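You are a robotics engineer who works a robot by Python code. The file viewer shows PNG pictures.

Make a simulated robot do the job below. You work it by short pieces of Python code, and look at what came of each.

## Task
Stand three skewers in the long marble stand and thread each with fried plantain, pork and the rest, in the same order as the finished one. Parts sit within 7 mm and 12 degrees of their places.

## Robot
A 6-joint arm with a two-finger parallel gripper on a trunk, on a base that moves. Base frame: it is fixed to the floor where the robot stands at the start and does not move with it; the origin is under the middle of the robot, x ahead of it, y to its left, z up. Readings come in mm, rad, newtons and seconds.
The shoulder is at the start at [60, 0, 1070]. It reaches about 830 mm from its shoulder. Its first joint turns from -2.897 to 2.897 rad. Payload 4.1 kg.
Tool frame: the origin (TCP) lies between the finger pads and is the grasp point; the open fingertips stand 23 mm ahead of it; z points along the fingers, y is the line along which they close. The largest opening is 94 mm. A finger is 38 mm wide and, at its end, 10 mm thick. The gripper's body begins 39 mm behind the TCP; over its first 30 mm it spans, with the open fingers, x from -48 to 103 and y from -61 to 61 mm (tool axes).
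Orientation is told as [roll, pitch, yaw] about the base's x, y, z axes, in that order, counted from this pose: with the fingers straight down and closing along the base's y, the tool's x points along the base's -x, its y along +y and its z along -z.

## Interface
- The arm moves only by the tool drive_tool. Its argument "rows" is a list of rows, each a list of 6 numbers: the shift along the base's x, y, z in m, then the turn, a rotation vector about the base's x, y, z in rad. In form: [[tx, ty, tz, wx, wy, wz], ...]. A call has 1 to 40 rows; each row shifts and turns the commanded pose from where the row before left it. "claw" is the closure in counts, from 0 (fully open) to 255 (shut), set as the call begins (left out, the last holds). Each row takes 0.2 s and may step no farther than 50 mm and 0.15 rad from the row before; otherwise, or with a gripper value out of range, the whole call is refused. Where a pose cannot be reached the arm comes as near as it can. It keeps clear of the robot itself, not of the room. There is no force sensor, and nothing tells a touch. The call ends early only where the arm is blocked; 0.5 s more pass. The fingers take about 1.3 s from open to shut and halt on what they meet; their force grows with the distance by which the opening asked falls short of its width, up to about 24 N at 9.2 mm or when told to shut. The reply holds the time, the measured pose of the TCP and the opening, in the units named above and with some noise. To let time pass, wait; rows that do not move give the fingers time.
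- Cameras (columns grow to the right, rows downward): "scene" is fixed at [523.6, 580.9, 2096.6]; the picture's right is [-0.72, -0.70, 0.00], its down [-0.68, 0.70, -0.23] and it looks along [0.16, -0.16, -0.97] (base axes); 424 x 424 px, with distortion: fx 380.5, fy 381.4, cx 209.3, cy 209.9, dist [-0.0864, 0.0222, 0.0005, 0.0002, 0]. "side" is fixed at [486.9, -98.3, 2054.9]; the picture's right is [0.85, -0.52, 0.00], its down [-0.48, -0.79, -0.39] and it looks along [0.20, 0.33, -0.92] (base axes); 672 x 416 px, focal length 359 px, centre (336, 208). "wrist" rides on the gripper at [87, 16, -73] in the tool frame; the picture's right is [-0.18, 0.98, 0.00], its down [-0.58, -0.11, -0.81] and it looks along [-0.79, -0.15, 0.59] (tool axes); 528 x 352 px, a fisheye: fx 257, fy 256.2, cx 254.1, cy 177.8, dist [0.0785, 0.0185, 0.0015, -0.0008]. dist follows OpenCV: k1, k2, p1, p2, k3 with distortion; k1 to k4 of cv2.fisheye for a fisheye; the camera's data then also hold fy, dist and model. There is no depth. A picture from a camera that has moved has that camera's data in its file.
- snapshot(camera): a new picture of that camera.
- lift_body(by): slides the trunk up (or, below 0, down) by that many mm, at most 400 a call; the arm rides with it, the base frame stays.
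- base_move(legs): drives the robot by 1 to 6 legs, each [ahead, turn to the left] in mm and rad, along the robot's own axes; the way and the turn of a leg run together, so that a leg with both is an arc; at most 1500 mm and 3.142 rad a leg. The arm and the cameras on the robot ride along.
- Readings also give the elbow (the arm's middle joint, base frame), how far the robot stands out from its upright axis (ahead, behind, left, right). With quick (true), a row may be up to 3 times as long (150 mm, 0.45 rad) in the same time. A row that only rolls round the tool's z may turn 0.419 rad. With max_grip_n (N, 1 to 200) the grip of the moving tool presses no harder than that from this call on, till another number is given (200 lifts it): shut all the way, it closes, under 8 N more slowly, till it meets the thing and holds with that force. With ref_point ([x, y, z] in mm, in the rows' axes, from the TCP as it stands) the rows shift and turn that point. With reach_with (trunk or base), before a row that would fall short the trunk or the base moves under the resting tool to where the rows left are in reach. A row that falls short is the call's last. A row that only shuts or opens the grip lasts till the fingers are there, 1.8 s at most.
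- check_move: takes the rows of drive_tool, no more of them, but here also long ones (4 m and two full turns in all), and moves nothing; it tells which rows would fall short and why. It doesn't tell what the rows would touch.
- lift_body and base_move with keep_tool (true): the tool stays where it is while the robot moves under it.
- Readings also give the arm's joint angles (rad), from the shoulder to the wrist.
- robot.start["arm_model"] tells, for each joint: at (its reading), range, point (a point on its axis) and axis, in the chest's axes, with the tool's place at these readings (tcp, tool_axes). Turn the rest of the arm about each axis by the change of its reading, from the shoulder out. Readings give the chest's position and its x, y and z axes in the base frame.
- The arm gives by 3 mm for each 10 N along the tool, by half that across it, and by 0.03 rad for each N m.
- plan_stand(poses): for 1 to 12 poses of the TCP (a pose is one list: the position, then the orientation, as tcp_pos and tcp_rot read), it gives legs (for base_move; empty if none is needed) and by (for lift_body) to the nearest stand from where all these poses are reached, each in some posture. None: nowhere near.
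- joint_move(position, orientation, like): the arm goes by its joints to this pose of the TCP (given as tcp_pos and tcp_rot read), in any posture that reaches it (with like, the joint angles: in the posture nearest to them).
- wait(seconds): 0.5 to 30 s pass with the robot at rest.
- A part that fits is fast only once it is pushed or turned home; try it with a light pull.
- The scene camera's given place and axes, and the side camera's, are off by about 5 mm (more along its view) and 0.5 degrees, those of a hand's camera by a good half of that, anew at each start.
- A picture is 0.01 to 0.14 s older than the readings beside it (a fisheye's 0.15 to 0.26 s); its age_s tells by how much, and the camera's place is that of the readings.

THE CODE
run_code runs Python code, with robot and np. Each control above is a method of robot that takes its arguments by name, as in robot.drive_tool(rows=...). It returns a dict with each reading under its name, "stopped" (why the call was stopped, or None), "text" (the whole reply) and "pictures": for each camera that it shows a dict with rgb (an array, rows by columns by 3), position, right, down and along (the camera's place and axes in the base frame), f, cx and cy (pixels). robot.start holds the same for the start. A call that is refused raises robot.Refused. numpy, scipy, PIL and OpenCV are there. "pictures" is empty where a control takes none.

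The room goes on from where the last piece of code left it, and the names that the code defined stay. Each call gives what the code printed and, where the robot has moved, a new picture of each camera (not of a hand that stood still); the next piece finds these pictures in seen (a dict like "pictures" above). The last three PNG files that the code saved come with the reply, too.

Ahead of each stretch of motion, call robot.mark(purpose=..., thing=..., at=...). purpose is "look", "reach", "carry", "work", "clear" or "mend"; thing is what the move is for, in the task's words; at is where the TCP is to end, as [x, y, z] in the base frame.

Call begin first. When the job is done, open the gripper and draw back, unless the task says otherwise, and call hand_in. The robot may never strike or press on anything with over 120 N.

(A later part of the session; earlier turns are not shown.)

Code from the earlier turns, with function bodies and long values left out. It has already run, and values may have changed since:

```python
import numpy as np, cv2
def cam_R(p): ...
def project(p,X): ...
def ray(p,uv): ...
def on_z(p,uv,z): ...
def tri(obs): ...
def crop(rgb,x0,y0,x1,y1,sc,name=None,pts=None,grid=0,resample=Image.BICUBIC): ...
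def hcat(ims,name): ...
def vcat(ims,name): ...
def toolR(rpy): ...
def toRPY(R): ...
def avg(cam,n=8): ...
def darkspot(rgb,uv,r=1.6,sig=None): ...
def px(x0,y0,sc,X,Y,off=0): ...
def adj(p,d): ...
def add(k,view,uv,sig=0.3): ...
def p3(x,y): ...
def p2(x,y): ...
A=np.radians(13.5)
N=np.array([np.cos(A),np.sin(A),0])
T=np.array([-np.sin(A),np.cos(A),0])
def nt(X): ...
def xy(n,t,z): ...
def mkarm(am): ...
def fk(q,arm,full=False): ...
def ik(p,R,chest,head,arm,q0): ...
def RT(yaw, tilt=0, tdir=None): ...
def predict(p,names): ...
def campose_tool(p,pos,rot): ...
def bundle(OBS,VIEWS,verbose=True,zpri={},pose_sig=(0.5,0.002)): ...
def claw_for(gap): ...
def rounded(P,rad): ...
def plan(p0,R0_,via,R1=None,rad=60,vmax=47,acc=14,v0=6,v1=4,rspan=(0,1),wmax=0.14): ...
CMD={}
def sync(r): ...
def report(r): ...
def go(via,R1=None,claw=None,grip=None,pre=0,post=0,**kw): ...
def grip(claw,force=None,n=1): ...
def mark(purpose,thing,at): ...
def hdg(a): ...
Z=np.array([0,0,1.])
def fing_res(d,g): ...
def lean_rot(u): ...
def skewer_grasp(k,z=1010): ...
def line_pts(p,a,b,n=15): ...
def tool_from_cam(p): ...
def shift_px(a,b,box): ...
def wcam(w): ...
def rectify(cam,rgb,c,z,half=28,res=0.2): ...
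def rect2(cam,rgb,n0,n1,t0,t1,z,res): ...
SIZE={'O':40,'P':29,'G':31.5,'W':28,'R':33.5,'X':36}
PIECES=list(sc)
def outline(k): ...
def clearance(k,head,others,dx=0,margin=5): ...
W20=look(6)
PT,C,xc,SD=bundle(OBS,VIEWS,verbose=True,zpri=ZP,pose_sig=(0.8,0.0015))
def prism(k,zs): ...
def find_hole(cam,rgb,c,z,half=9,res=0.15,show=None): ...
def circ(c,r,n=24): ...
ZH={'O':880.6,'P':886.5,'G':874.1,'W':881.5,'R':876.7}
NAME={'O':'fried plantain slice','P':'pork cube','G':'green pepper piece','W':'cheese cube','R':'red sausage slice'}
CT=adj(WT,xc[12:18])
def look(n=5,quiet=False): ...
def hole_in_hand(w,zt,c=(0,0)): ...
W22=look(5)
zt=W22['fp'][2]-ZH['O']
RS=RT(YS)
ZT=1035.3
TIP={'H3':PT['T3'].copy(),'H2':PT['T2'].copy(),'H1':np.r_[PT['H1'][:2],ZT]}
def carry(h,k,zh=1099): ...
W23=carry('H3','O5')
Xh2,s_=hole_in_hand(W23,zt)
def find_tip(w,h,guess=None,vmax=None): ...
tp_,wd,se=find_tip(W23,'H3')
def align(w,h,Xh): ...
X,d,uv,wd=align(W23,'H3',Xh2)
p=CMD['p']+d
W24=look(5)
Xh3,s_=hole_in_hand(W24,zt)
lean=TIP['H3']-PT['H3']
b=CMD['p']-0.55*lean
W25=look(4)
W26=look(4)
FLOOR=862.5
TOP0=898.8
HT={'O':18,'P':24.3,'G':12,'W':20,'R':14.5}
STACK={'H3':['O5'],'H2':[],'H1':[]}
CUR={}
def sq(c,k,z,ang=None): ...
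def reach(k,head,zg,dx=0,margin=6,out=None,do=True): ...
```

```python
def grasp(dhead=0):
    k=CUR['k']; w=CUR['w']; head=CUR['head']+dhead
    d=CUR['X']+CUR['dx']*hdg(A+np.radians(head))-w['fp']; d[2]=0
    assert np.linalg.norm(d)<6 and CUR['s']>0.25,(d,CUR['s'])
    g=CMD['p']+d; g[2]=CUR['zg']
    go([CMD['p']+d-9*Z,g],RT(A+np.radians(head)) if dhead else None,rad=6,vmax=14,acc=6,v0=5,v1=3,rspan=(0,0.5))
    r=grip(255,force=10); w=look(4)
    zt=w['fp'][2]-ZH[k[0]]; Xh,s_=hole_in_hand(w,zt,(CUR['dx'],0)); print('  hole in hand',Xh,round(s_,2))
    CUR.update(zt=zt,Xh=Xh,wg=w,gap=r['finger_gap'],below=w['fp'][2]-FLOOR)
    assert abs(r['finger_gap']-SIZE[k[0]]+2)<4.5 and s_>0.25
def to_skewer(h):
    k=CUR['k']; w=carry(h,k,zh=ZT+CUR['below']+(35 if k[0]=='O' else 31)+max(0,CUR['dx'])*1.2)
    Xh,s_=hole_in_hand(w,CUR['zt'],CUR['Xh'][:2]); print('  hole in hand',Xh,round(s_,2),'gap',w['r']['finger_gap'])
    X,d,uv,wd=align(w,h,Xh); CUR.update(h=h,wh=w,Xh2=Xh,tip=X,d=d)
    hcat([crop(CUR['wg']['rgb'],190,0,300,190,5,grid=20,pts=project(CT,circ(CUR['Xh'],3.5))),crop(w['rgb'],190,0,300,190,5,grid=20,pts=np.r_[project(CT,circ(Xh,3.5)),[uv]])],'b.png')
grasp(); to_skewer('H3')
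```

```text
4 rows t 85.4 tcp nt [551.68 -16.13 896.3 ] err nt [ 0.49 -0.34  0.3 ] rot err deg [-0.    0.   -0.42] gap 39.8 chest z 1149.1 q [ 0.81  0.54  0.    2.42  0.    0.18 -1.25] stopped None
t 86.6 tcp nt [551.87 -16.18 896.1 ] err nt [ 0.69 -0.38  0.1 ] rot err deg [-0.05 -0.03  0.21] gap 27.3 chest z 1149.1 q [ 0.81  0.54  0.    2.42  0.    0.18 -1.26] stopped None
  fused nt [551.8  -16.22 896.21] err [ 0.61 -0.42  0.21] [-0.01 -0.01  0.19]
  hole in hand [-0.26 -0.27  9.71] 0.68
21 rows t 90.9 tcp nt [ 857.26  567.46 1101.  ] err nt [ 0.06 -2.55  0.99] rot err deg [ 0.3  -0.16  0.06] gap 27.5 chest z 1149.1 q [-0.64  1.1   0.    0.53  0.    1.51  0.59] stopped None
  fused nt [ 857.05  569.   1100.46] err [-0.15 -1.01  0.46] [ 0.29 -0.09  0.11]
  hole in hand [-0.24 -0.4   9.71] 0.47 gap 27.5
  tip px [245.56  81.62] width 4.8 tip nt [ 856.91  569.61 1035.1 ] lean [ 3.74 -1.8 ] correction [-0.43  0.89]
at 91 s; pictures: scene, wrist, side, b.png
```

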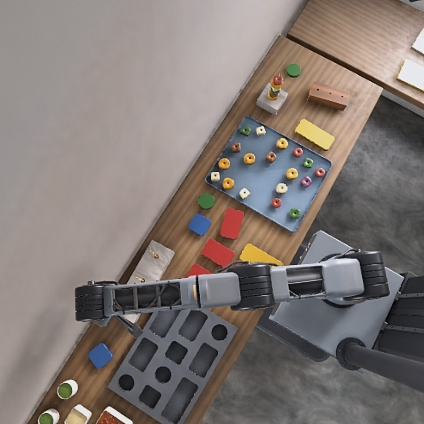

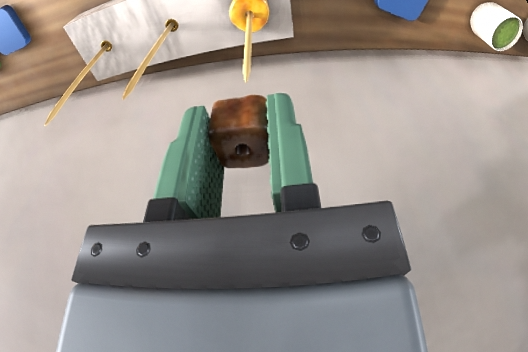

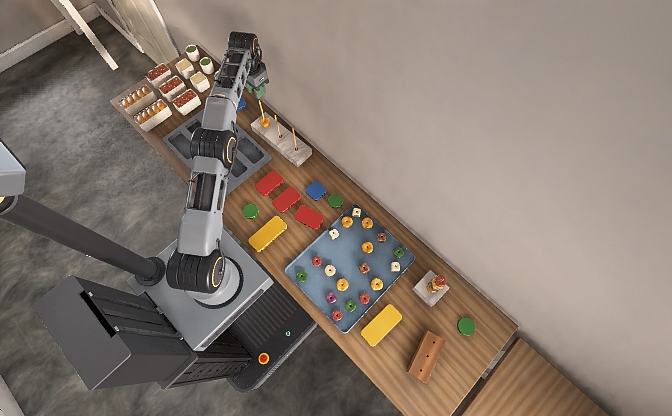

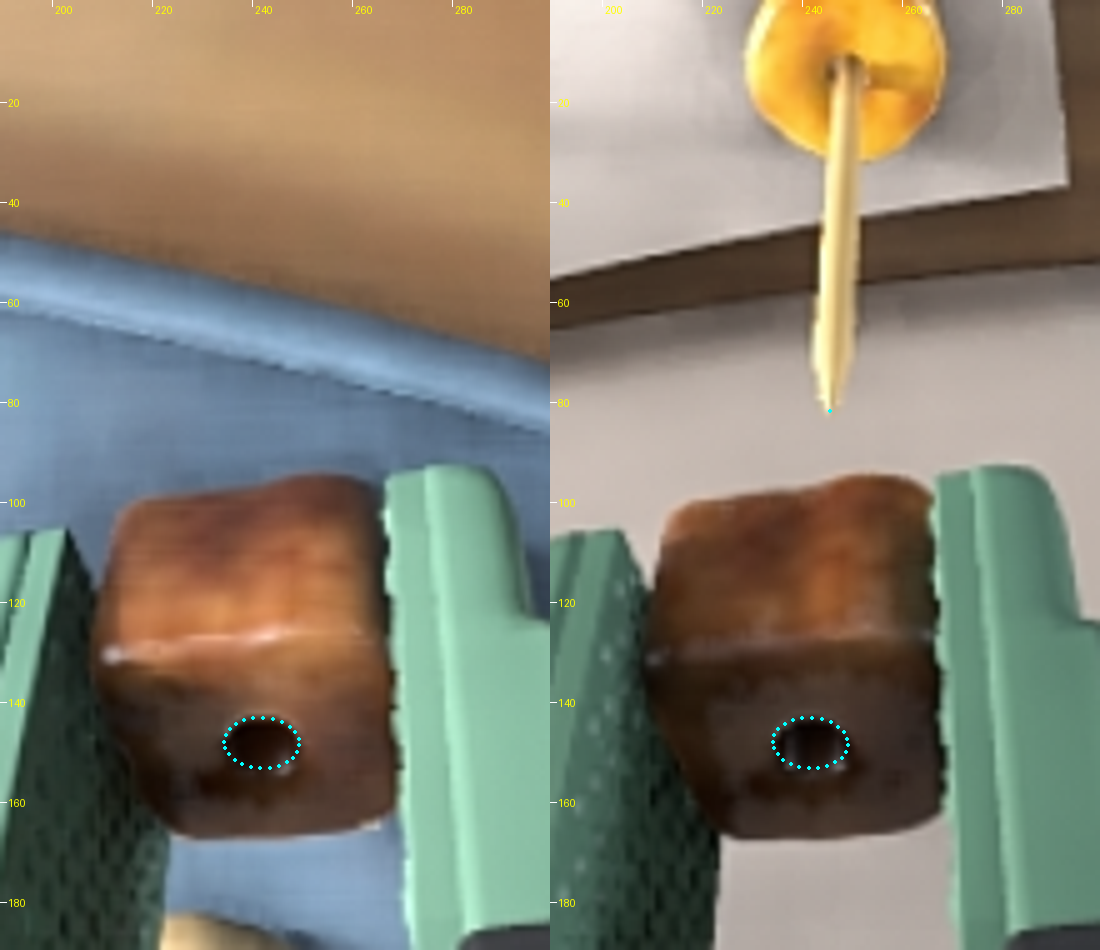

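```python
def stack_top(h): return TOP0+sum(HT[k[0]] for k in STACK[h])
def thread():
    k,h=CUR['k'],CUR['h']; d=CUR['d']; assert np.linalg.norm(d)<9
    TIP[h]=CUR['tip'].copy()
    p=CMD['p']+d; b=p.copy(); b[2]=ZT+CUR['below']-8
    go([p-11*Z,b],rad=10,vmax=12,acc=3.5,v0=6,v1=3)
    w=look(3,quiet=True); Xh,s_=hole_in_hand(w,CUR['zt'],CUR['Xh2'][:2]); dz=w['fp'][2]-CMD['p'][2]
    print('  entered: hole shift',Xh-CUR['Xh2'],'give',round(dz,2)); CUR['we']=w
    assert np.linalg.norm(Xh-CUR['Xh2'])<1.2 and dz<1.8,'point did not go in'
    lean=TIP[h]-PT[h]; lean[2]=0
    zb=max(1000.8,stack_top(h)+CUR['below']+1.0)
    frac=1-(zb-CUR['below']+8-TOP0)/(ZT-TOP0)
    b=CMD['p']-min(0.6,frac+0.15)*lean; b[2]=zb
    go([b],vmax=15,acc=5,v0=6,v1=3)
    w1=look(3)
    mark("clear",NAME[k[0]],b)
    grip(claw_for(SIZE[k[0]]+11),n=2)
    w2=look(4,quiet=True); STACK[h].append(k); CUR.update(w1=w1,w2=w2)
    c=PT[h].copy(); c[2]=stack_top(h)-0.5; c=c+lean*(c[2]-TOP0)/(ZT-TOP0)
    hcat([crop(w1['rgb'],180,10,310,220,4,grid=20),crop(w2['rgb'],180,10,310,220,4,grid=20,pts=project(w2['cam'],circ(c,3.5)))],'c.png')
thread()
```

```text
5 rows t 92.4 tcp nt [ 857.4   570.61 1060.9 ] err nt [ 0.63 -0.3  -0.11] rot err deg [ 0.3  -0.16  0.06] gap 27.5 chest z 1149.1 q [-0.64  1.1   0.    0.64  0.    1.4   0.59] stopped None
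  entered: hole shift [-0.09 -0.02  0.  ] give -0.08
6 rows t 93.9 tcp nt [ 855.69  571.64 1000.1 ] err nt [ 1.13 -0.33 -0.7 ] rot err deg [ 0.3  -0.16  0.06] gap 27.5 chest z 1149.1 q [-0.64  1.14  0.    0.74  0.    1.25  0.59] stopped None
  fused nt [ 854.88  571.22 1000.15] err [ 0.32 -0.75 -0.65] [ 0.33 -0.12  0.09]
t 94.9 tcp nt [ 854.86  571.63 1001.2 ] err nt [ 0.31 -0.34  0.4 ] rot err deg [ 0.3  -0.16  0.06] gap 39.3 chest z 1149.1 q [-0.64  1.14  0.    0.74  0.    1.26  0.59] stopped None
at 95 s; pictures: scene, wrist, side, c.png
```

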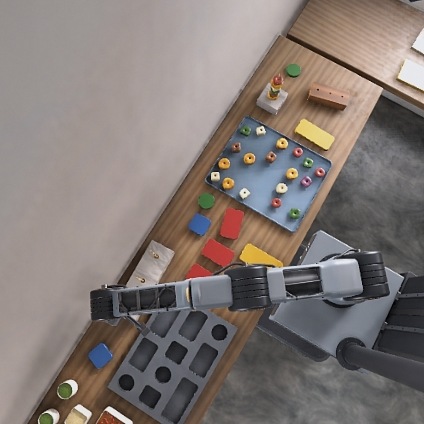

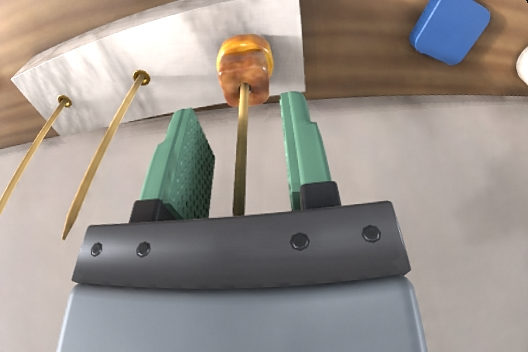

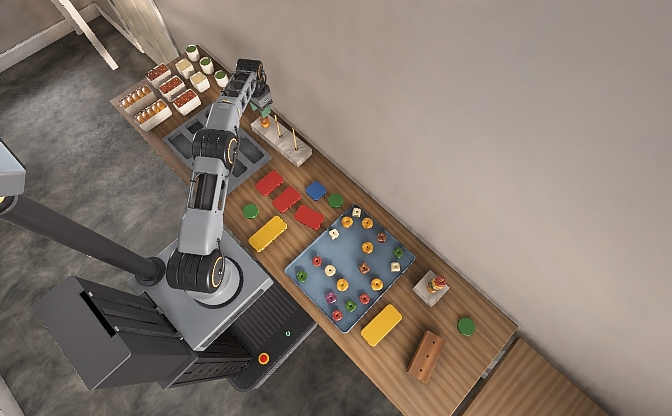

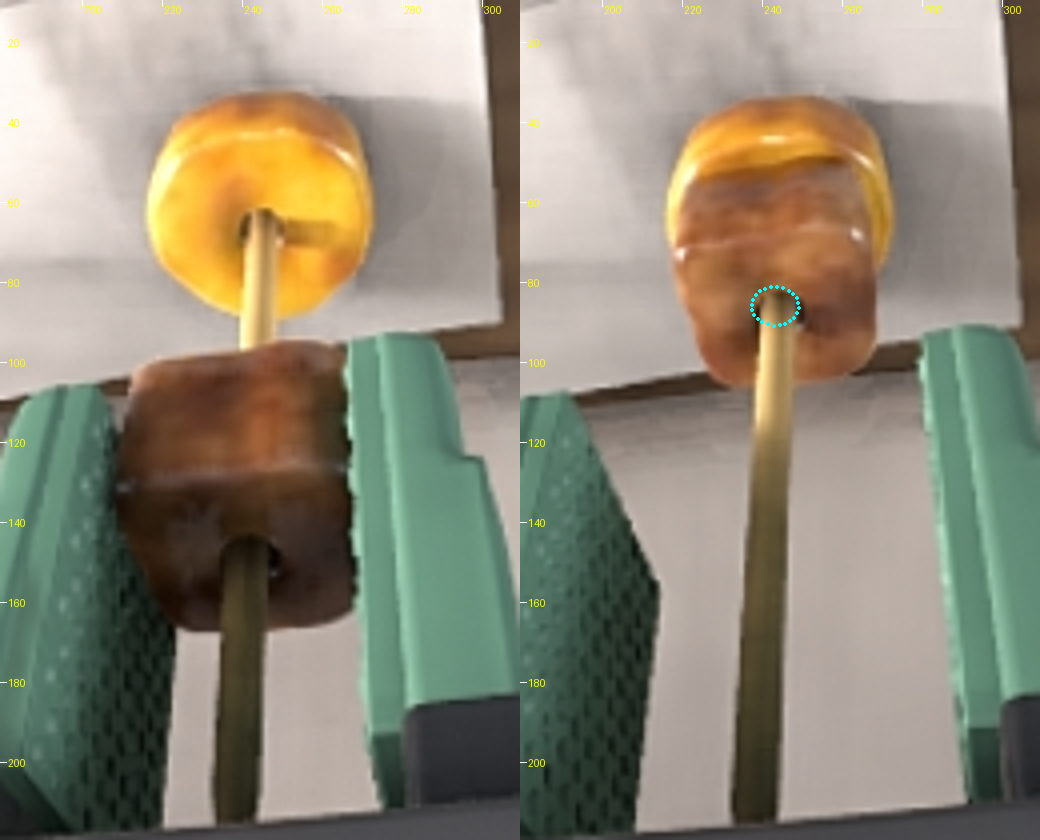

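```python
def carry(h,k,zh=1099):
    hov=TIP[h]-RS@np.r_[CUR['Xh'][:2],0]; hov[2]=zh; p=CMD['p'].copy()
    end=hov.copy(); end[2]=max(1001,stack_top(h)+CUR['below']+1)
    mark("carry",NAME[k[0]]+" onto its skewer",end)
    d=hov-p; d[2]=0; L=np.linalg.norm(d); u=d/L
    via=[p+70*Z+CUR.get('lift',0*Z),np.r_[(p+u*min(0.55*L,L-170))[:2],zh+4],hov]
    kw=dict(rad=[(45,90),(120,120)],rspan=(0.08,0.85))
    rows,Pk,Rk=plan(CMD['p'],CMD['R'],via,RS,**kw)
    for hh in ('H1','H2','H3'):
        near=np.linalg.norm((Pk-PT[hh])[:,:2],axis=1)<90
        assert not near.any() or Pk[near,2].min()>ZT+CUR['below']+14,(hh,Pk[near,2].min())
    ck=robot.check_move(rows=rows)['text']; assert ck.startswith('every'),ck
    go(via,RS,post=2,**kw)
    return look(6)
reach('G2',1,889)
```

```text
clearance ((np.float64(11.4), 'O4'), np.float64(8.7)) every row is in reach
23 rows t 99.6 tcp nt [ 594.65 -139.99  920.4 ] err nt [-0.5  -1.23 -0.6 ] rot err deg [0.23 0.   0.11] gap 42.4 chest z 1149.1 q [ 0.94  0.65  0.    2.    0.    0.5  -0.96] stopped None
  fused nt [ 595.   -139.73  920.83] err [-0.15 -0.98 -0.17] [ 0.19 -0.03  0.15]
  piece G2 [ 595.98 -137.25  874.1 ] moved [0.83 1.51] score 0.97
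at 100 s; pictures: scene, wrist, side, a.png
```

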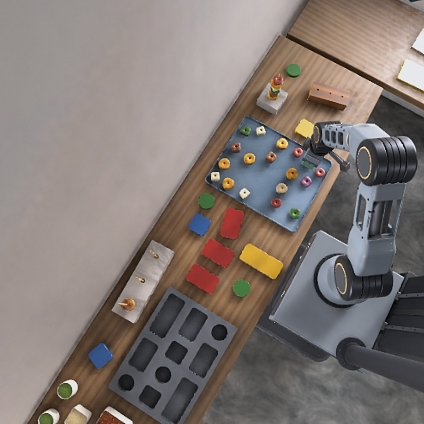

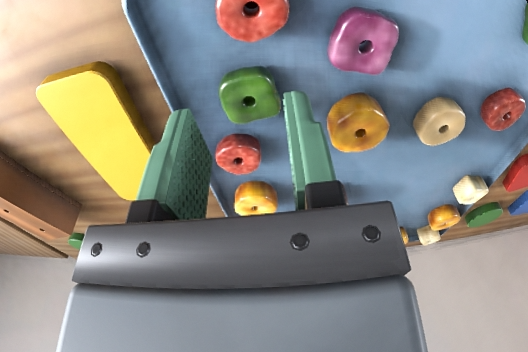

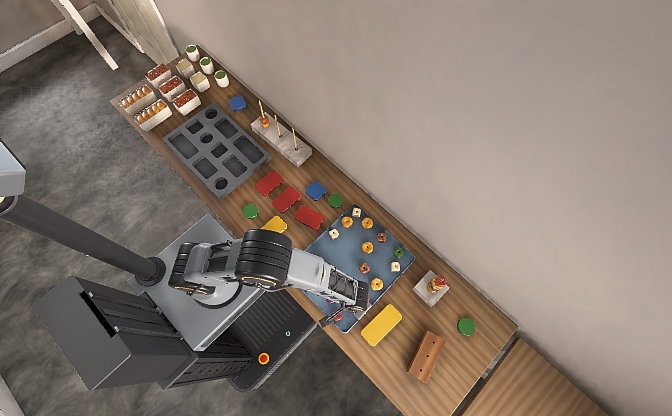

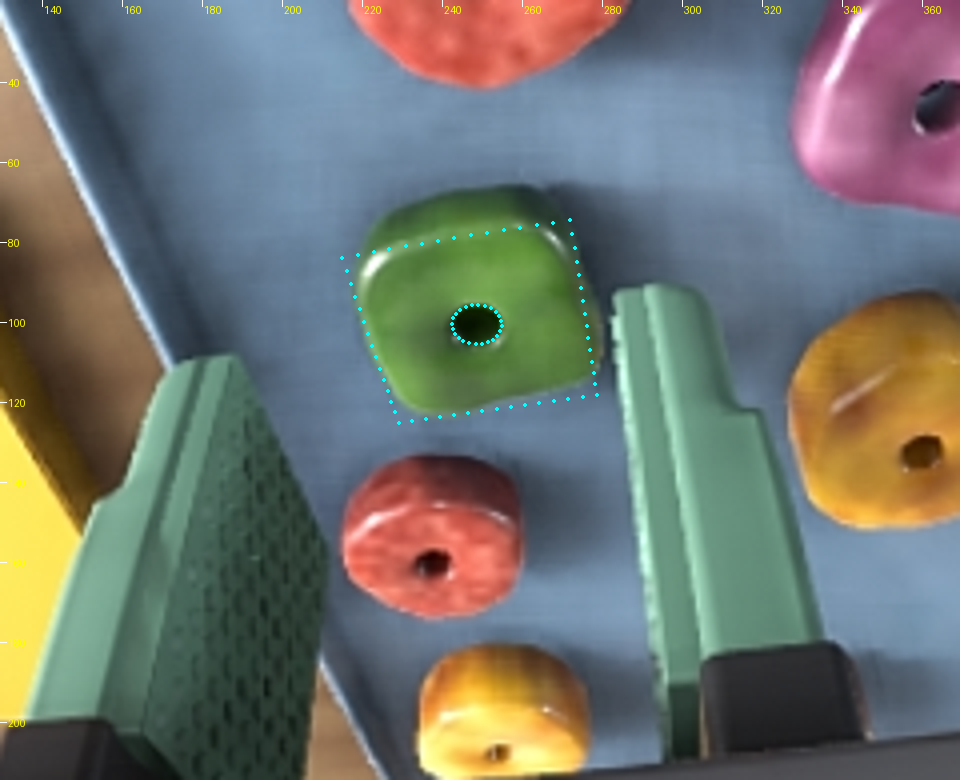

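```python
grasp(dhead=5); to_skewer('H3')
```

```text
4 rows t 100.7 tcp nt [ 596.46 -138.88  888.5 ] err nt [ 0.33 -2.61 -0.5 ] rot err deg [ 0.22  0.08 -0.13] gap 42.4 chest z 1149.1 q [ 0.94  0.74  0.    1.98  0.    0.43 -1.03] stopped None
t 101.9 tcp nt [ 596.25 -137.18  888.1 ] err nt [ 0.12 -0.91 -0.9 ] rot err deg [ 0.23  0.02 -0.13] gap 30.6 chest z 1149.1 q [ 0.94  0.73  0.    1.98  0.    0.43 -1.03] stopped None
  fused nt [ 596.   -137.44  888.69] err [-0.13 -1.17 -0.31] [ 0.22  0.01 -0.11]
  hole in hand [ 0.15 -0.08 14.59] 0.7
23 rows t 106.6 tcp nt [ 856.45  567.55 1093.2 ] err nt [-0.6  -2.16  0.71] rot err deg [-0.11 -0.18 -0.06] gap 30.8 chest z 1149.1 q [-0.64  1.09  0.    0.57 -0.    1.48  0.59] stopped None
  fused nt [ 857.25  568.66 1092.46] err [ 0.2  -1.05 -0.03] [-0.02 -0.18 -0.05]
  hole in hand [ 0.12 -0.15 14.59] 0.62 gap 30.8
  tip px [248.02  89.05] width 4.9 tip nt [ 857.51  570.53 1035.1 ] lean [ 4.35 -0.89] correction [0.3  2.03]
at 107 s; pictures: scene, wrist, side, b.png
```

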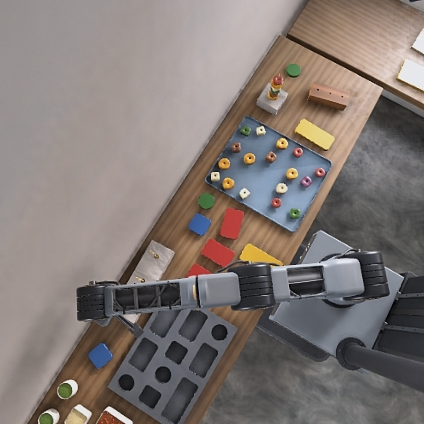

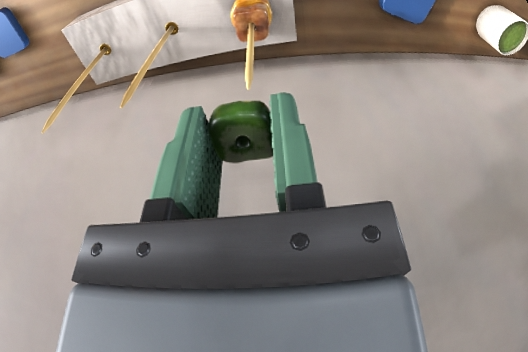

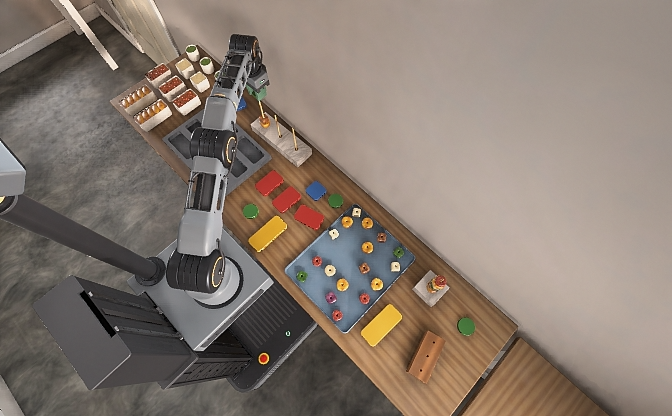

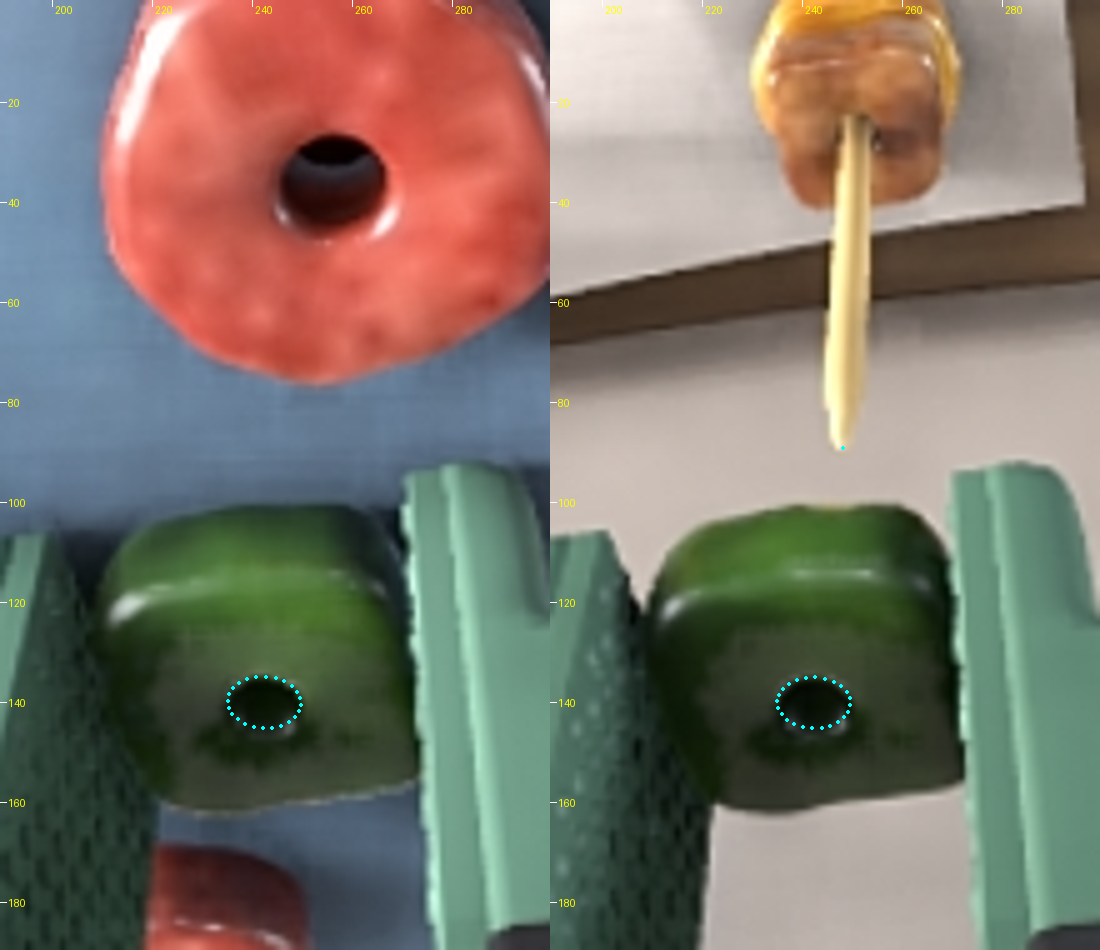

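```python
wG2=CUR['w']
thread()
ims=[]
for cam,rgb in ((W22['cam'],W22['rgb']),(C['W20'],W20['rgb']),(wG2['cam'],wG2['rgb'])):
    ims.append(vcat([rect2(cam,rgb,700,790,75,115,z,0.12).crop((0,0,333,330)) for z in (868,872)],None))
_=hcat(ims,'a.png')
```

```text
5 rows t 107.9 tcp nt [ 858.27  570.81 1053.4 ] err nt [ 0.92 -0.93 -0.09] rot err deg [-0.11 -0.18 -0.06] gap 30.8 chest z 1149.1 q [-0.64  1.11  0.    0.64 -0.    1.39  0.6 ] stopped None
  entered: hole shift [-0.05  0.06  0.  ] give -0.36
6 rows t 109.5 tcp nt [ 856.48  570.21 1000.4 ] err nt [ 1.46 -2.   -0.4 ] rot err deg [-0.11 -0.18 -0.06] gap 30.8 chest z 1149.1 q [-0.64  1.16  0.    0.72 -0.    1.27  0.6 ] stopped None
  fused nt [ 855.58  571.2  1000.49] err [ 0.56 -1.02 -0.31] [ 0.   -0.15 -0.04]
t 110.5 tcp nt [856.68 571.91 998.8 ] err nt [ 1.66 -0.3  -2.  ] rot err deg [-0.11 -0.18 -0.06] gap 41.2 chest z 1149.1 q [-0.64  1.16  0.    0.72 -0.    1.27  0.6 ] stopped None
at 111 s; pictures: scene, wrist, side, c.png, a.png
```

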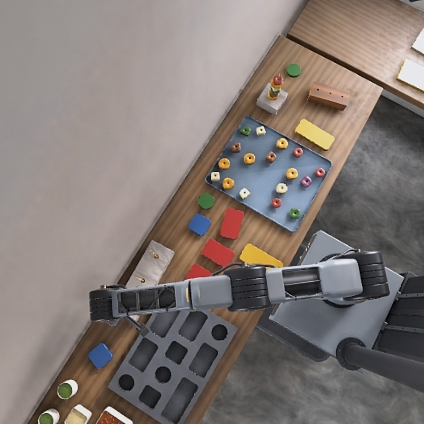

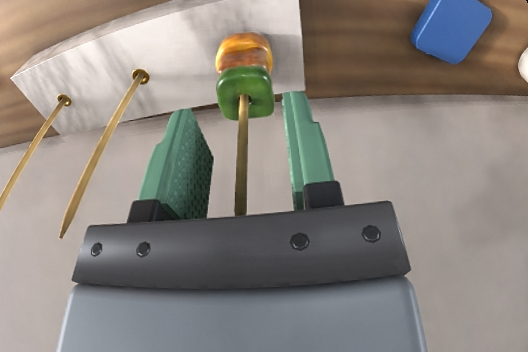

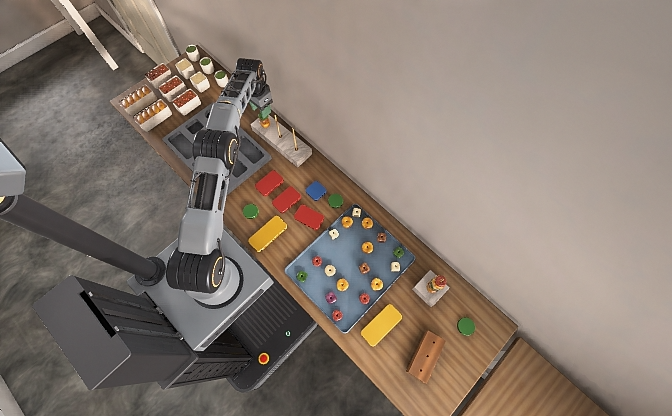

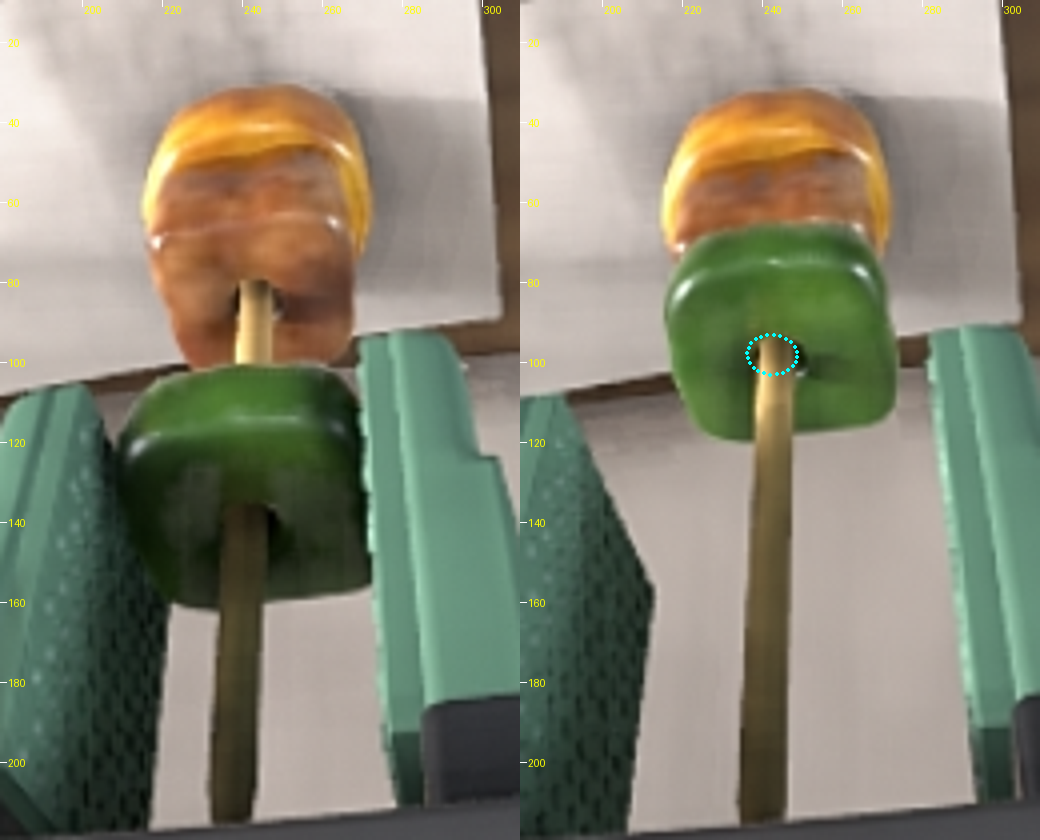

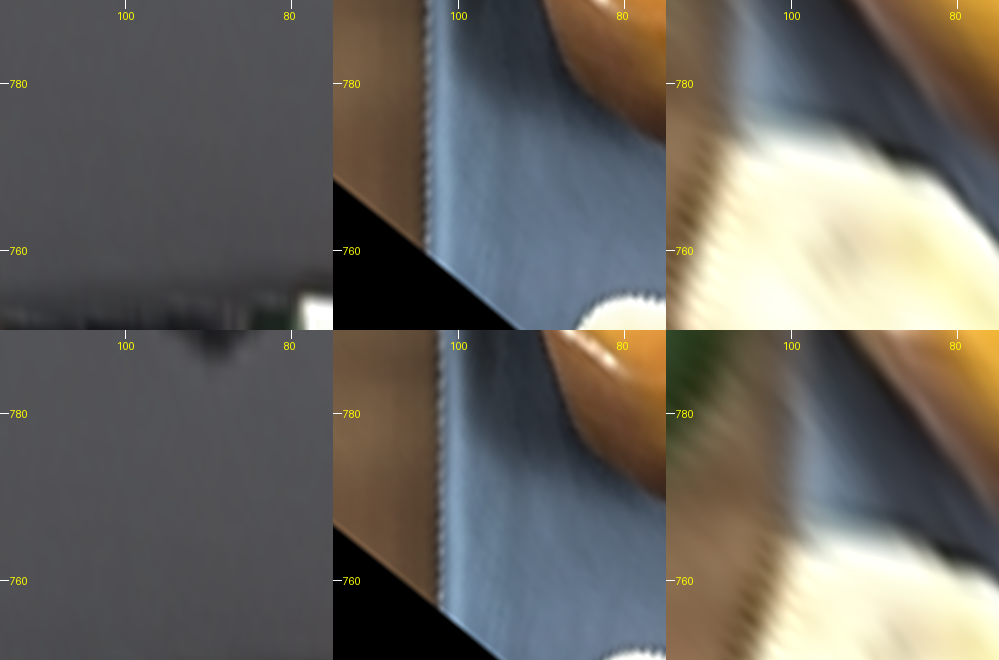

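```python
reach('W3',-5,896.2,margin=5.5)
```

```text
clearance ((np.float64(28.2), 'O6'), np.float64(-7.5)) every row is in reach
18 rows t 114.2 tcp nt [728.54  69.44 928.8 ] err nt [-0.81 -2.3   0.6 ] rot err deg [ 0.07 -0.47  0.04] gap 38.3 chest z 1149.1 q [ 0.32  0.6   0.    2.06  0.01  0.48 -0.23] stopped None
  fused nt [728.88  70.08 928.16] err [-0.47 -1.67 -0.04] [ 0.08 -0.44 -0.  ]
  piece W3 [730.42  72.46 881.5 ] moved [1.07 0.71] score 0.83
at 114 s; pictures: scene, wrist, side, a.png
```

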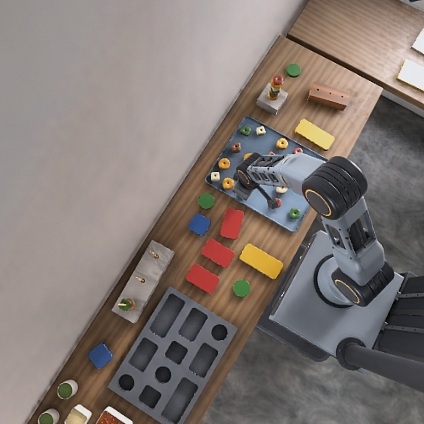

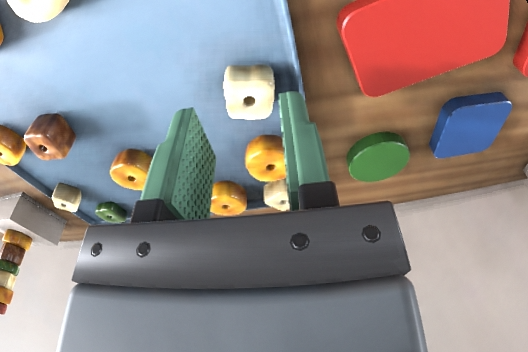

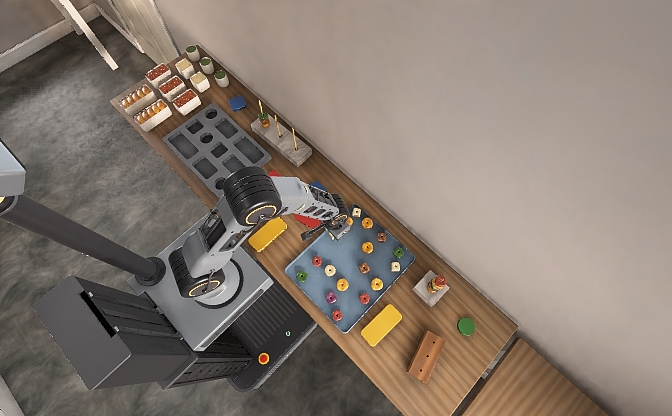

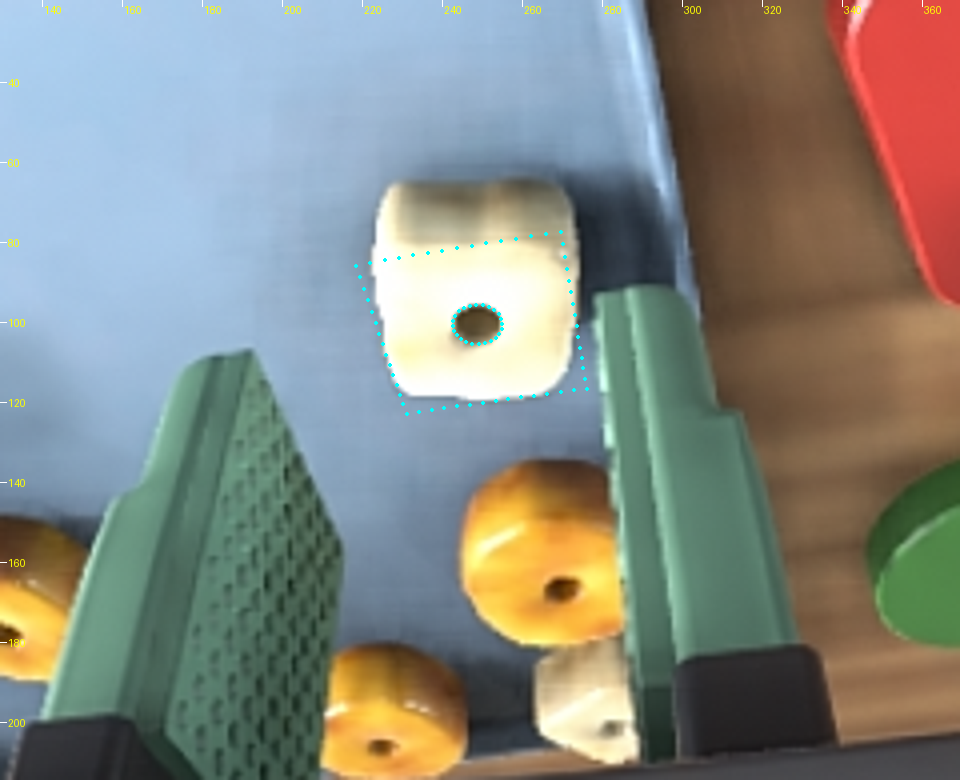

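```python
grasp(dhead=-9); to_skewer('H3')
```

```text
4 rows t 115.5 tcp nt [731.63  71.58 897.  ] err nt [ 0.73 -2.54  0.8 ] rot err deg [-0.14 -0.08  0.1 ] gap 38.3 chest z 1149.1 q [ 0.3   0.69  0.    2.03 -0.    0.41 -0.05] stopped None
t 116.6 tcp nt [731.55  71.7  896.9 ] err nt [ 0.66 -2.42  0.7 ] rot err deg [-0.14 -0.08  0.1 ] gap 26.6 chest z 1149.1 q [ 0.3   0.69  0.    2.03 -0.    0.41 -0.05] stopped None
  fused nt [731.6   72.52 896.48] err [ 0.7  -1.61  0.28] [-0.15 -0.12  0.16]
  hole in hand [ 0.08 -0.43 14.98] 0.45
18 rows t 120.3 tcp nt [ 857.42  571.12 1100.5 ] err nt [-0.16  0.15  0.22] rot err deg [ 0.01 -0.17 -0.29] gap 26.2 chest z 1149.1 q [-0.64  1.1   0.    0.52  0.    1.52  0.6 ] stopped None
  fused nt [ 857.16  570.71 1100.23] err [-0.41 -0.25 -0.05] [ 0.04 -0.16 -0.33]
  hole in hand [ 0.3  -0.57 14.98] 0.45 gap 26.2
  tip px [246.25  82.35] width 4.6 tip nt [ 857.54  571.4  1035.1 ] lean [ 4.37 -0.01] correction [0.58 1.25]
at 120 s; pictures: scene, wrist, side, b.png
```

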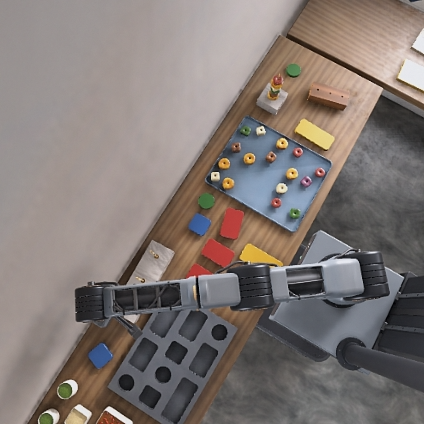

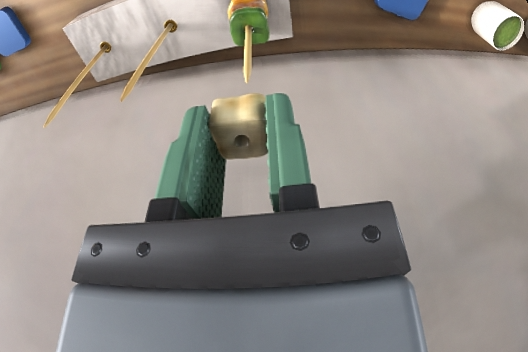

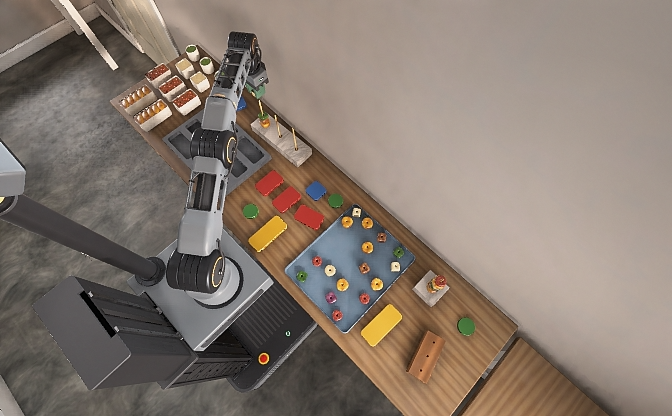

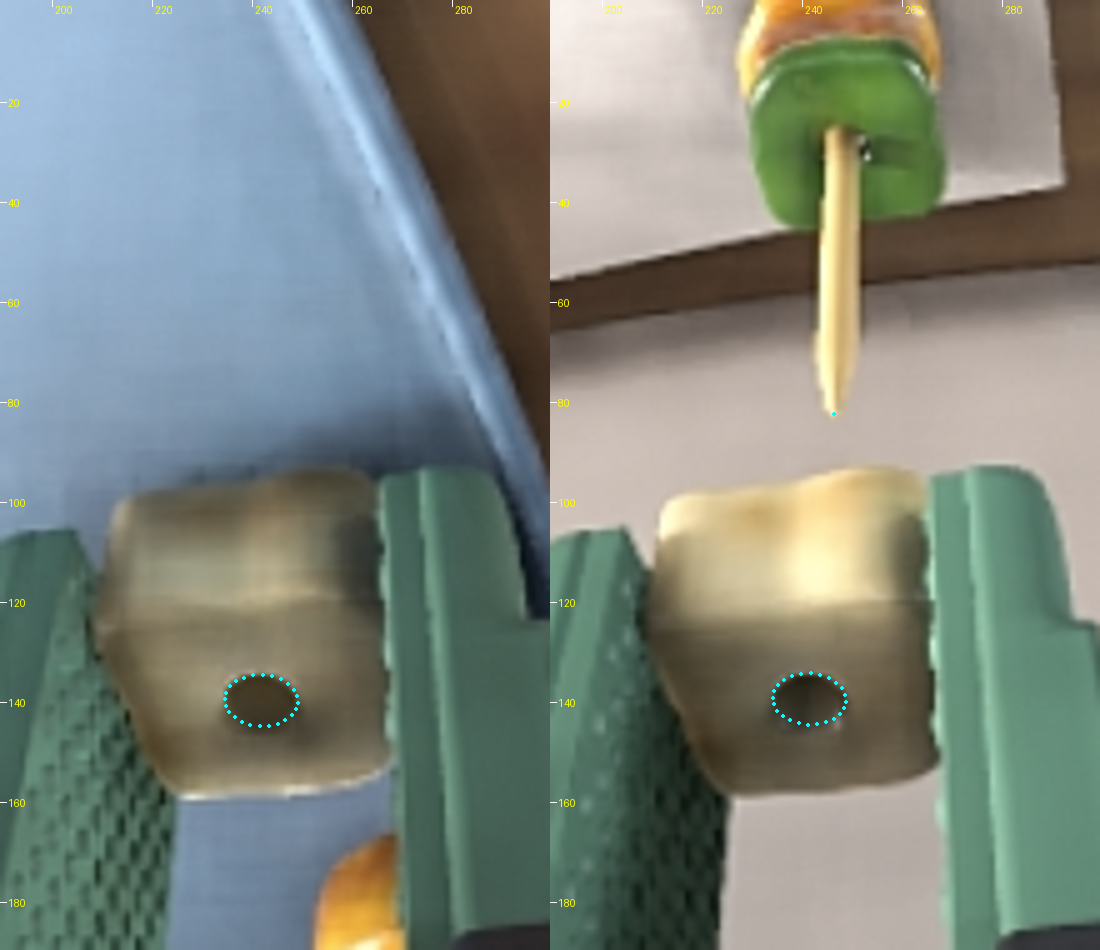

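```python
thread(); reach('O2',3,890)
```

```text
5 rows t 121.7 tcp nt [ 858.    570.98 1062.2 ] err nt [-0.16 -1.24  0.92] rot err deg [ 0.01 -0.17 -0.29] gap 26.2 chest z 1149.1 q [-0.64  1.11  0.    0.62  0.    1.4   0.6 ] stopped None
  entered: hole shift [0.01 0.05 0.  ] give 0.65
6 rows t 123.2 tcp nt [ 856.19  572.03 1000.8 ] err nt [ 0.63 -0.19  0.  ] rot err deg [ 0.01 -0.17 -0.29] gap 26.2 chest z 1149.1 q [-0.64  1.15  0.    0.72  0.    1.26  0.6 ] stopped None
  fused nt [ 855.96  571.76 1000.69] err [ 0.39 -0.46 -0.11] [ 0.08 -0.21 -0.29]
t 124.2 tcp nt [ 856.24  572.23 1001.  ] err nt [0.67 0.   0.2 ] rot err deg [ 0.01 -0.23  0.12] gap 38.1 chest z 1149.1 q [-0.64  1.15  0.    0.72  0.    1.26  0.6 ] stopped None
clearance ((np.float64(26.0), 'P1'), np.float64(65.0)) every row is in reach
21 rows t 128.5 tcp nt [775.39 -45.98 921.6 ] err nt [ 0.31 -0.67 -0.4 ] rot err deg [ 0.01 -0.23  0.12] gap 50.3 chest z 1149.1 q [ 0.52  0.8   0.    1.68  0.    0.66 -0.57] stopped None
  fused nt [774.9  -46.19 921.68] err [-0.19 -0.88 -0.32] [ 0.01 -0.25  0.15]
  piece O2 [775.1  -44.02 880.6 ] moved [0.01 1.3 ] score 1.01
at 129 s; pictures: scene, wrist, side, c.png, a.png
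```

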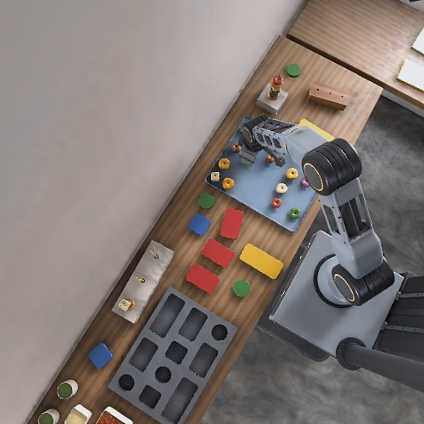

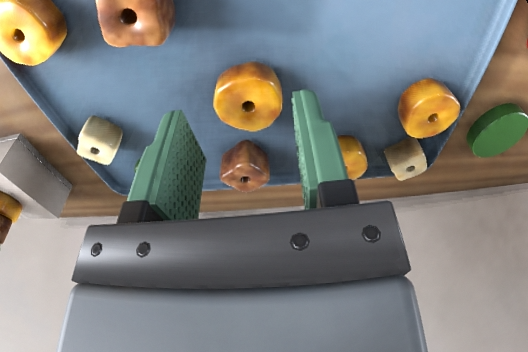

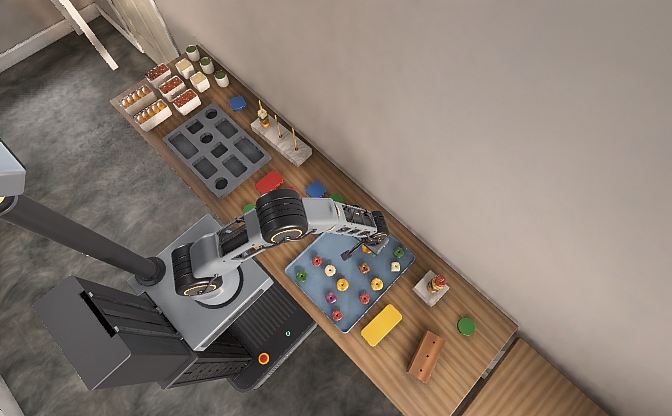

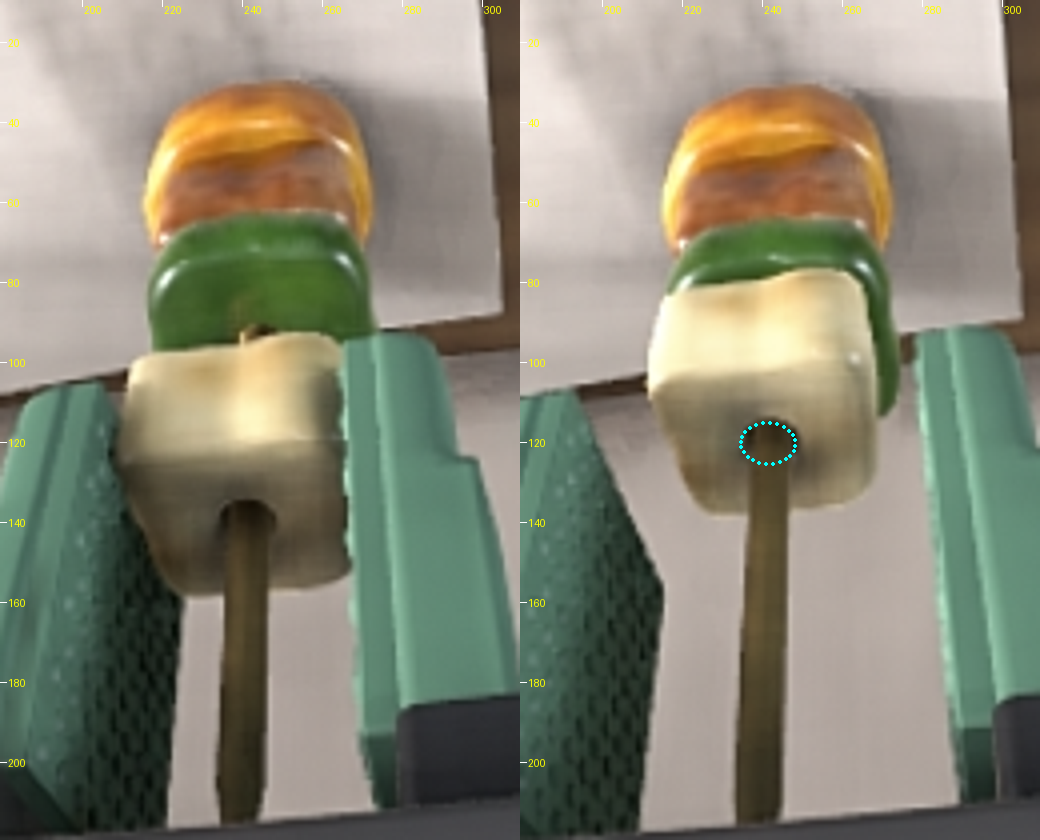

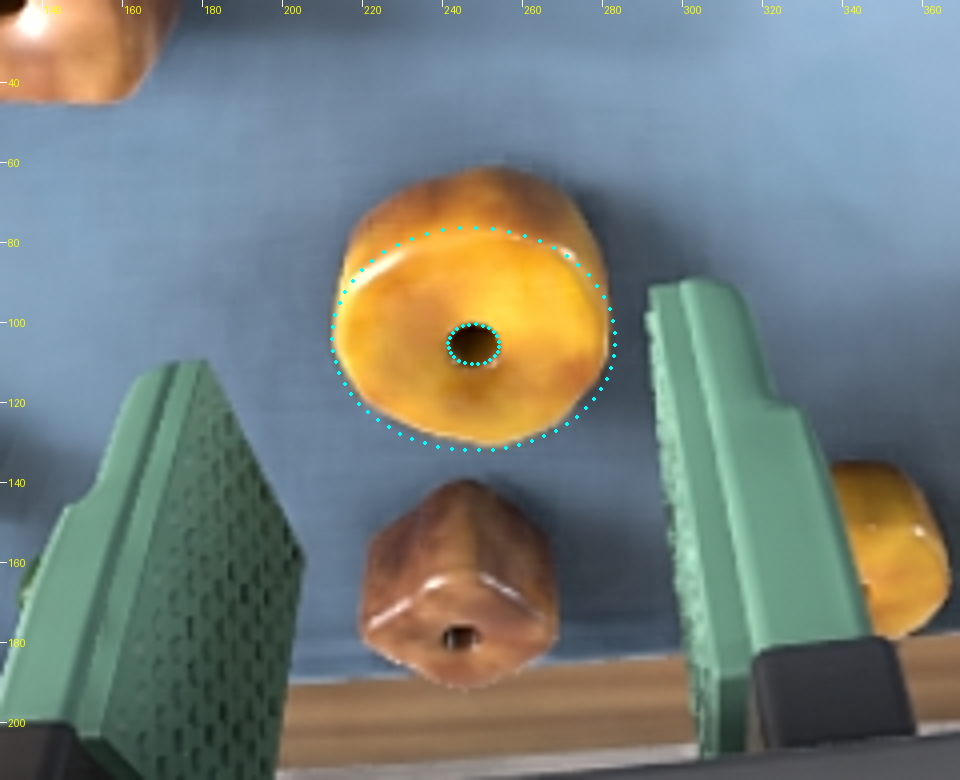

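```python
grasp(); to_skewer('H3')
```

```text
4 rows t 129.6 tcp nt [775.71 -44.21 889.7 ] err nt [ 0.43 -1.07 -0.3 ] rot err deg [ 0.01 -0.23  0.12] gap 50.3 chest z 1149.1 q [ 0.51  0.87  0.    1.67  0.01  0.6  -0.56] stopped None
t 130.9 tcp nt [775.79 -44.33 889.6 ] err nt [ 0.5  -1.19 -0.4 ] rot err deg [ 0.01 -0.23  0.12] gap 35.9 chest z 1149.1 q [ 0.51  0.87  0.    1.66  0.    0.6  -0.56] stopped None
  fused nt [775.18 -44.17 889.85] err [-0.1  -1.03 -0.15] [ 0.03 -0.23  0.12]
  hole in hand [-0.15  0.14  9.25] 0.88
20 rows t 135.0 tcp nt [ 856.52  570.82 1097.  ] err nt [-0.88 -0.43 -0.65] rot err deg [ 0.01 -0.23  0.12] gap 35.4 chest z 1149.1 q [-0.64  1.09  0.    0.55  0.    1.5   0.59] stopped None
  fused nt [ 856.69  570.64 1097.46] err [-0.71 -0.62 -0.19] [ 0.08 -0.23  0.13]
  hole in hand [0.02 0.01 9.25] 0.55 gap 35.4
  tip px [245.49  84.63] width 5.1 tip nt [ 856.95  570.99 1035.1 ] lean [ 3.78 -0.43] correction [0.2  0.32]
at 135 s; pictures: scene, wrist, side, b.png
```

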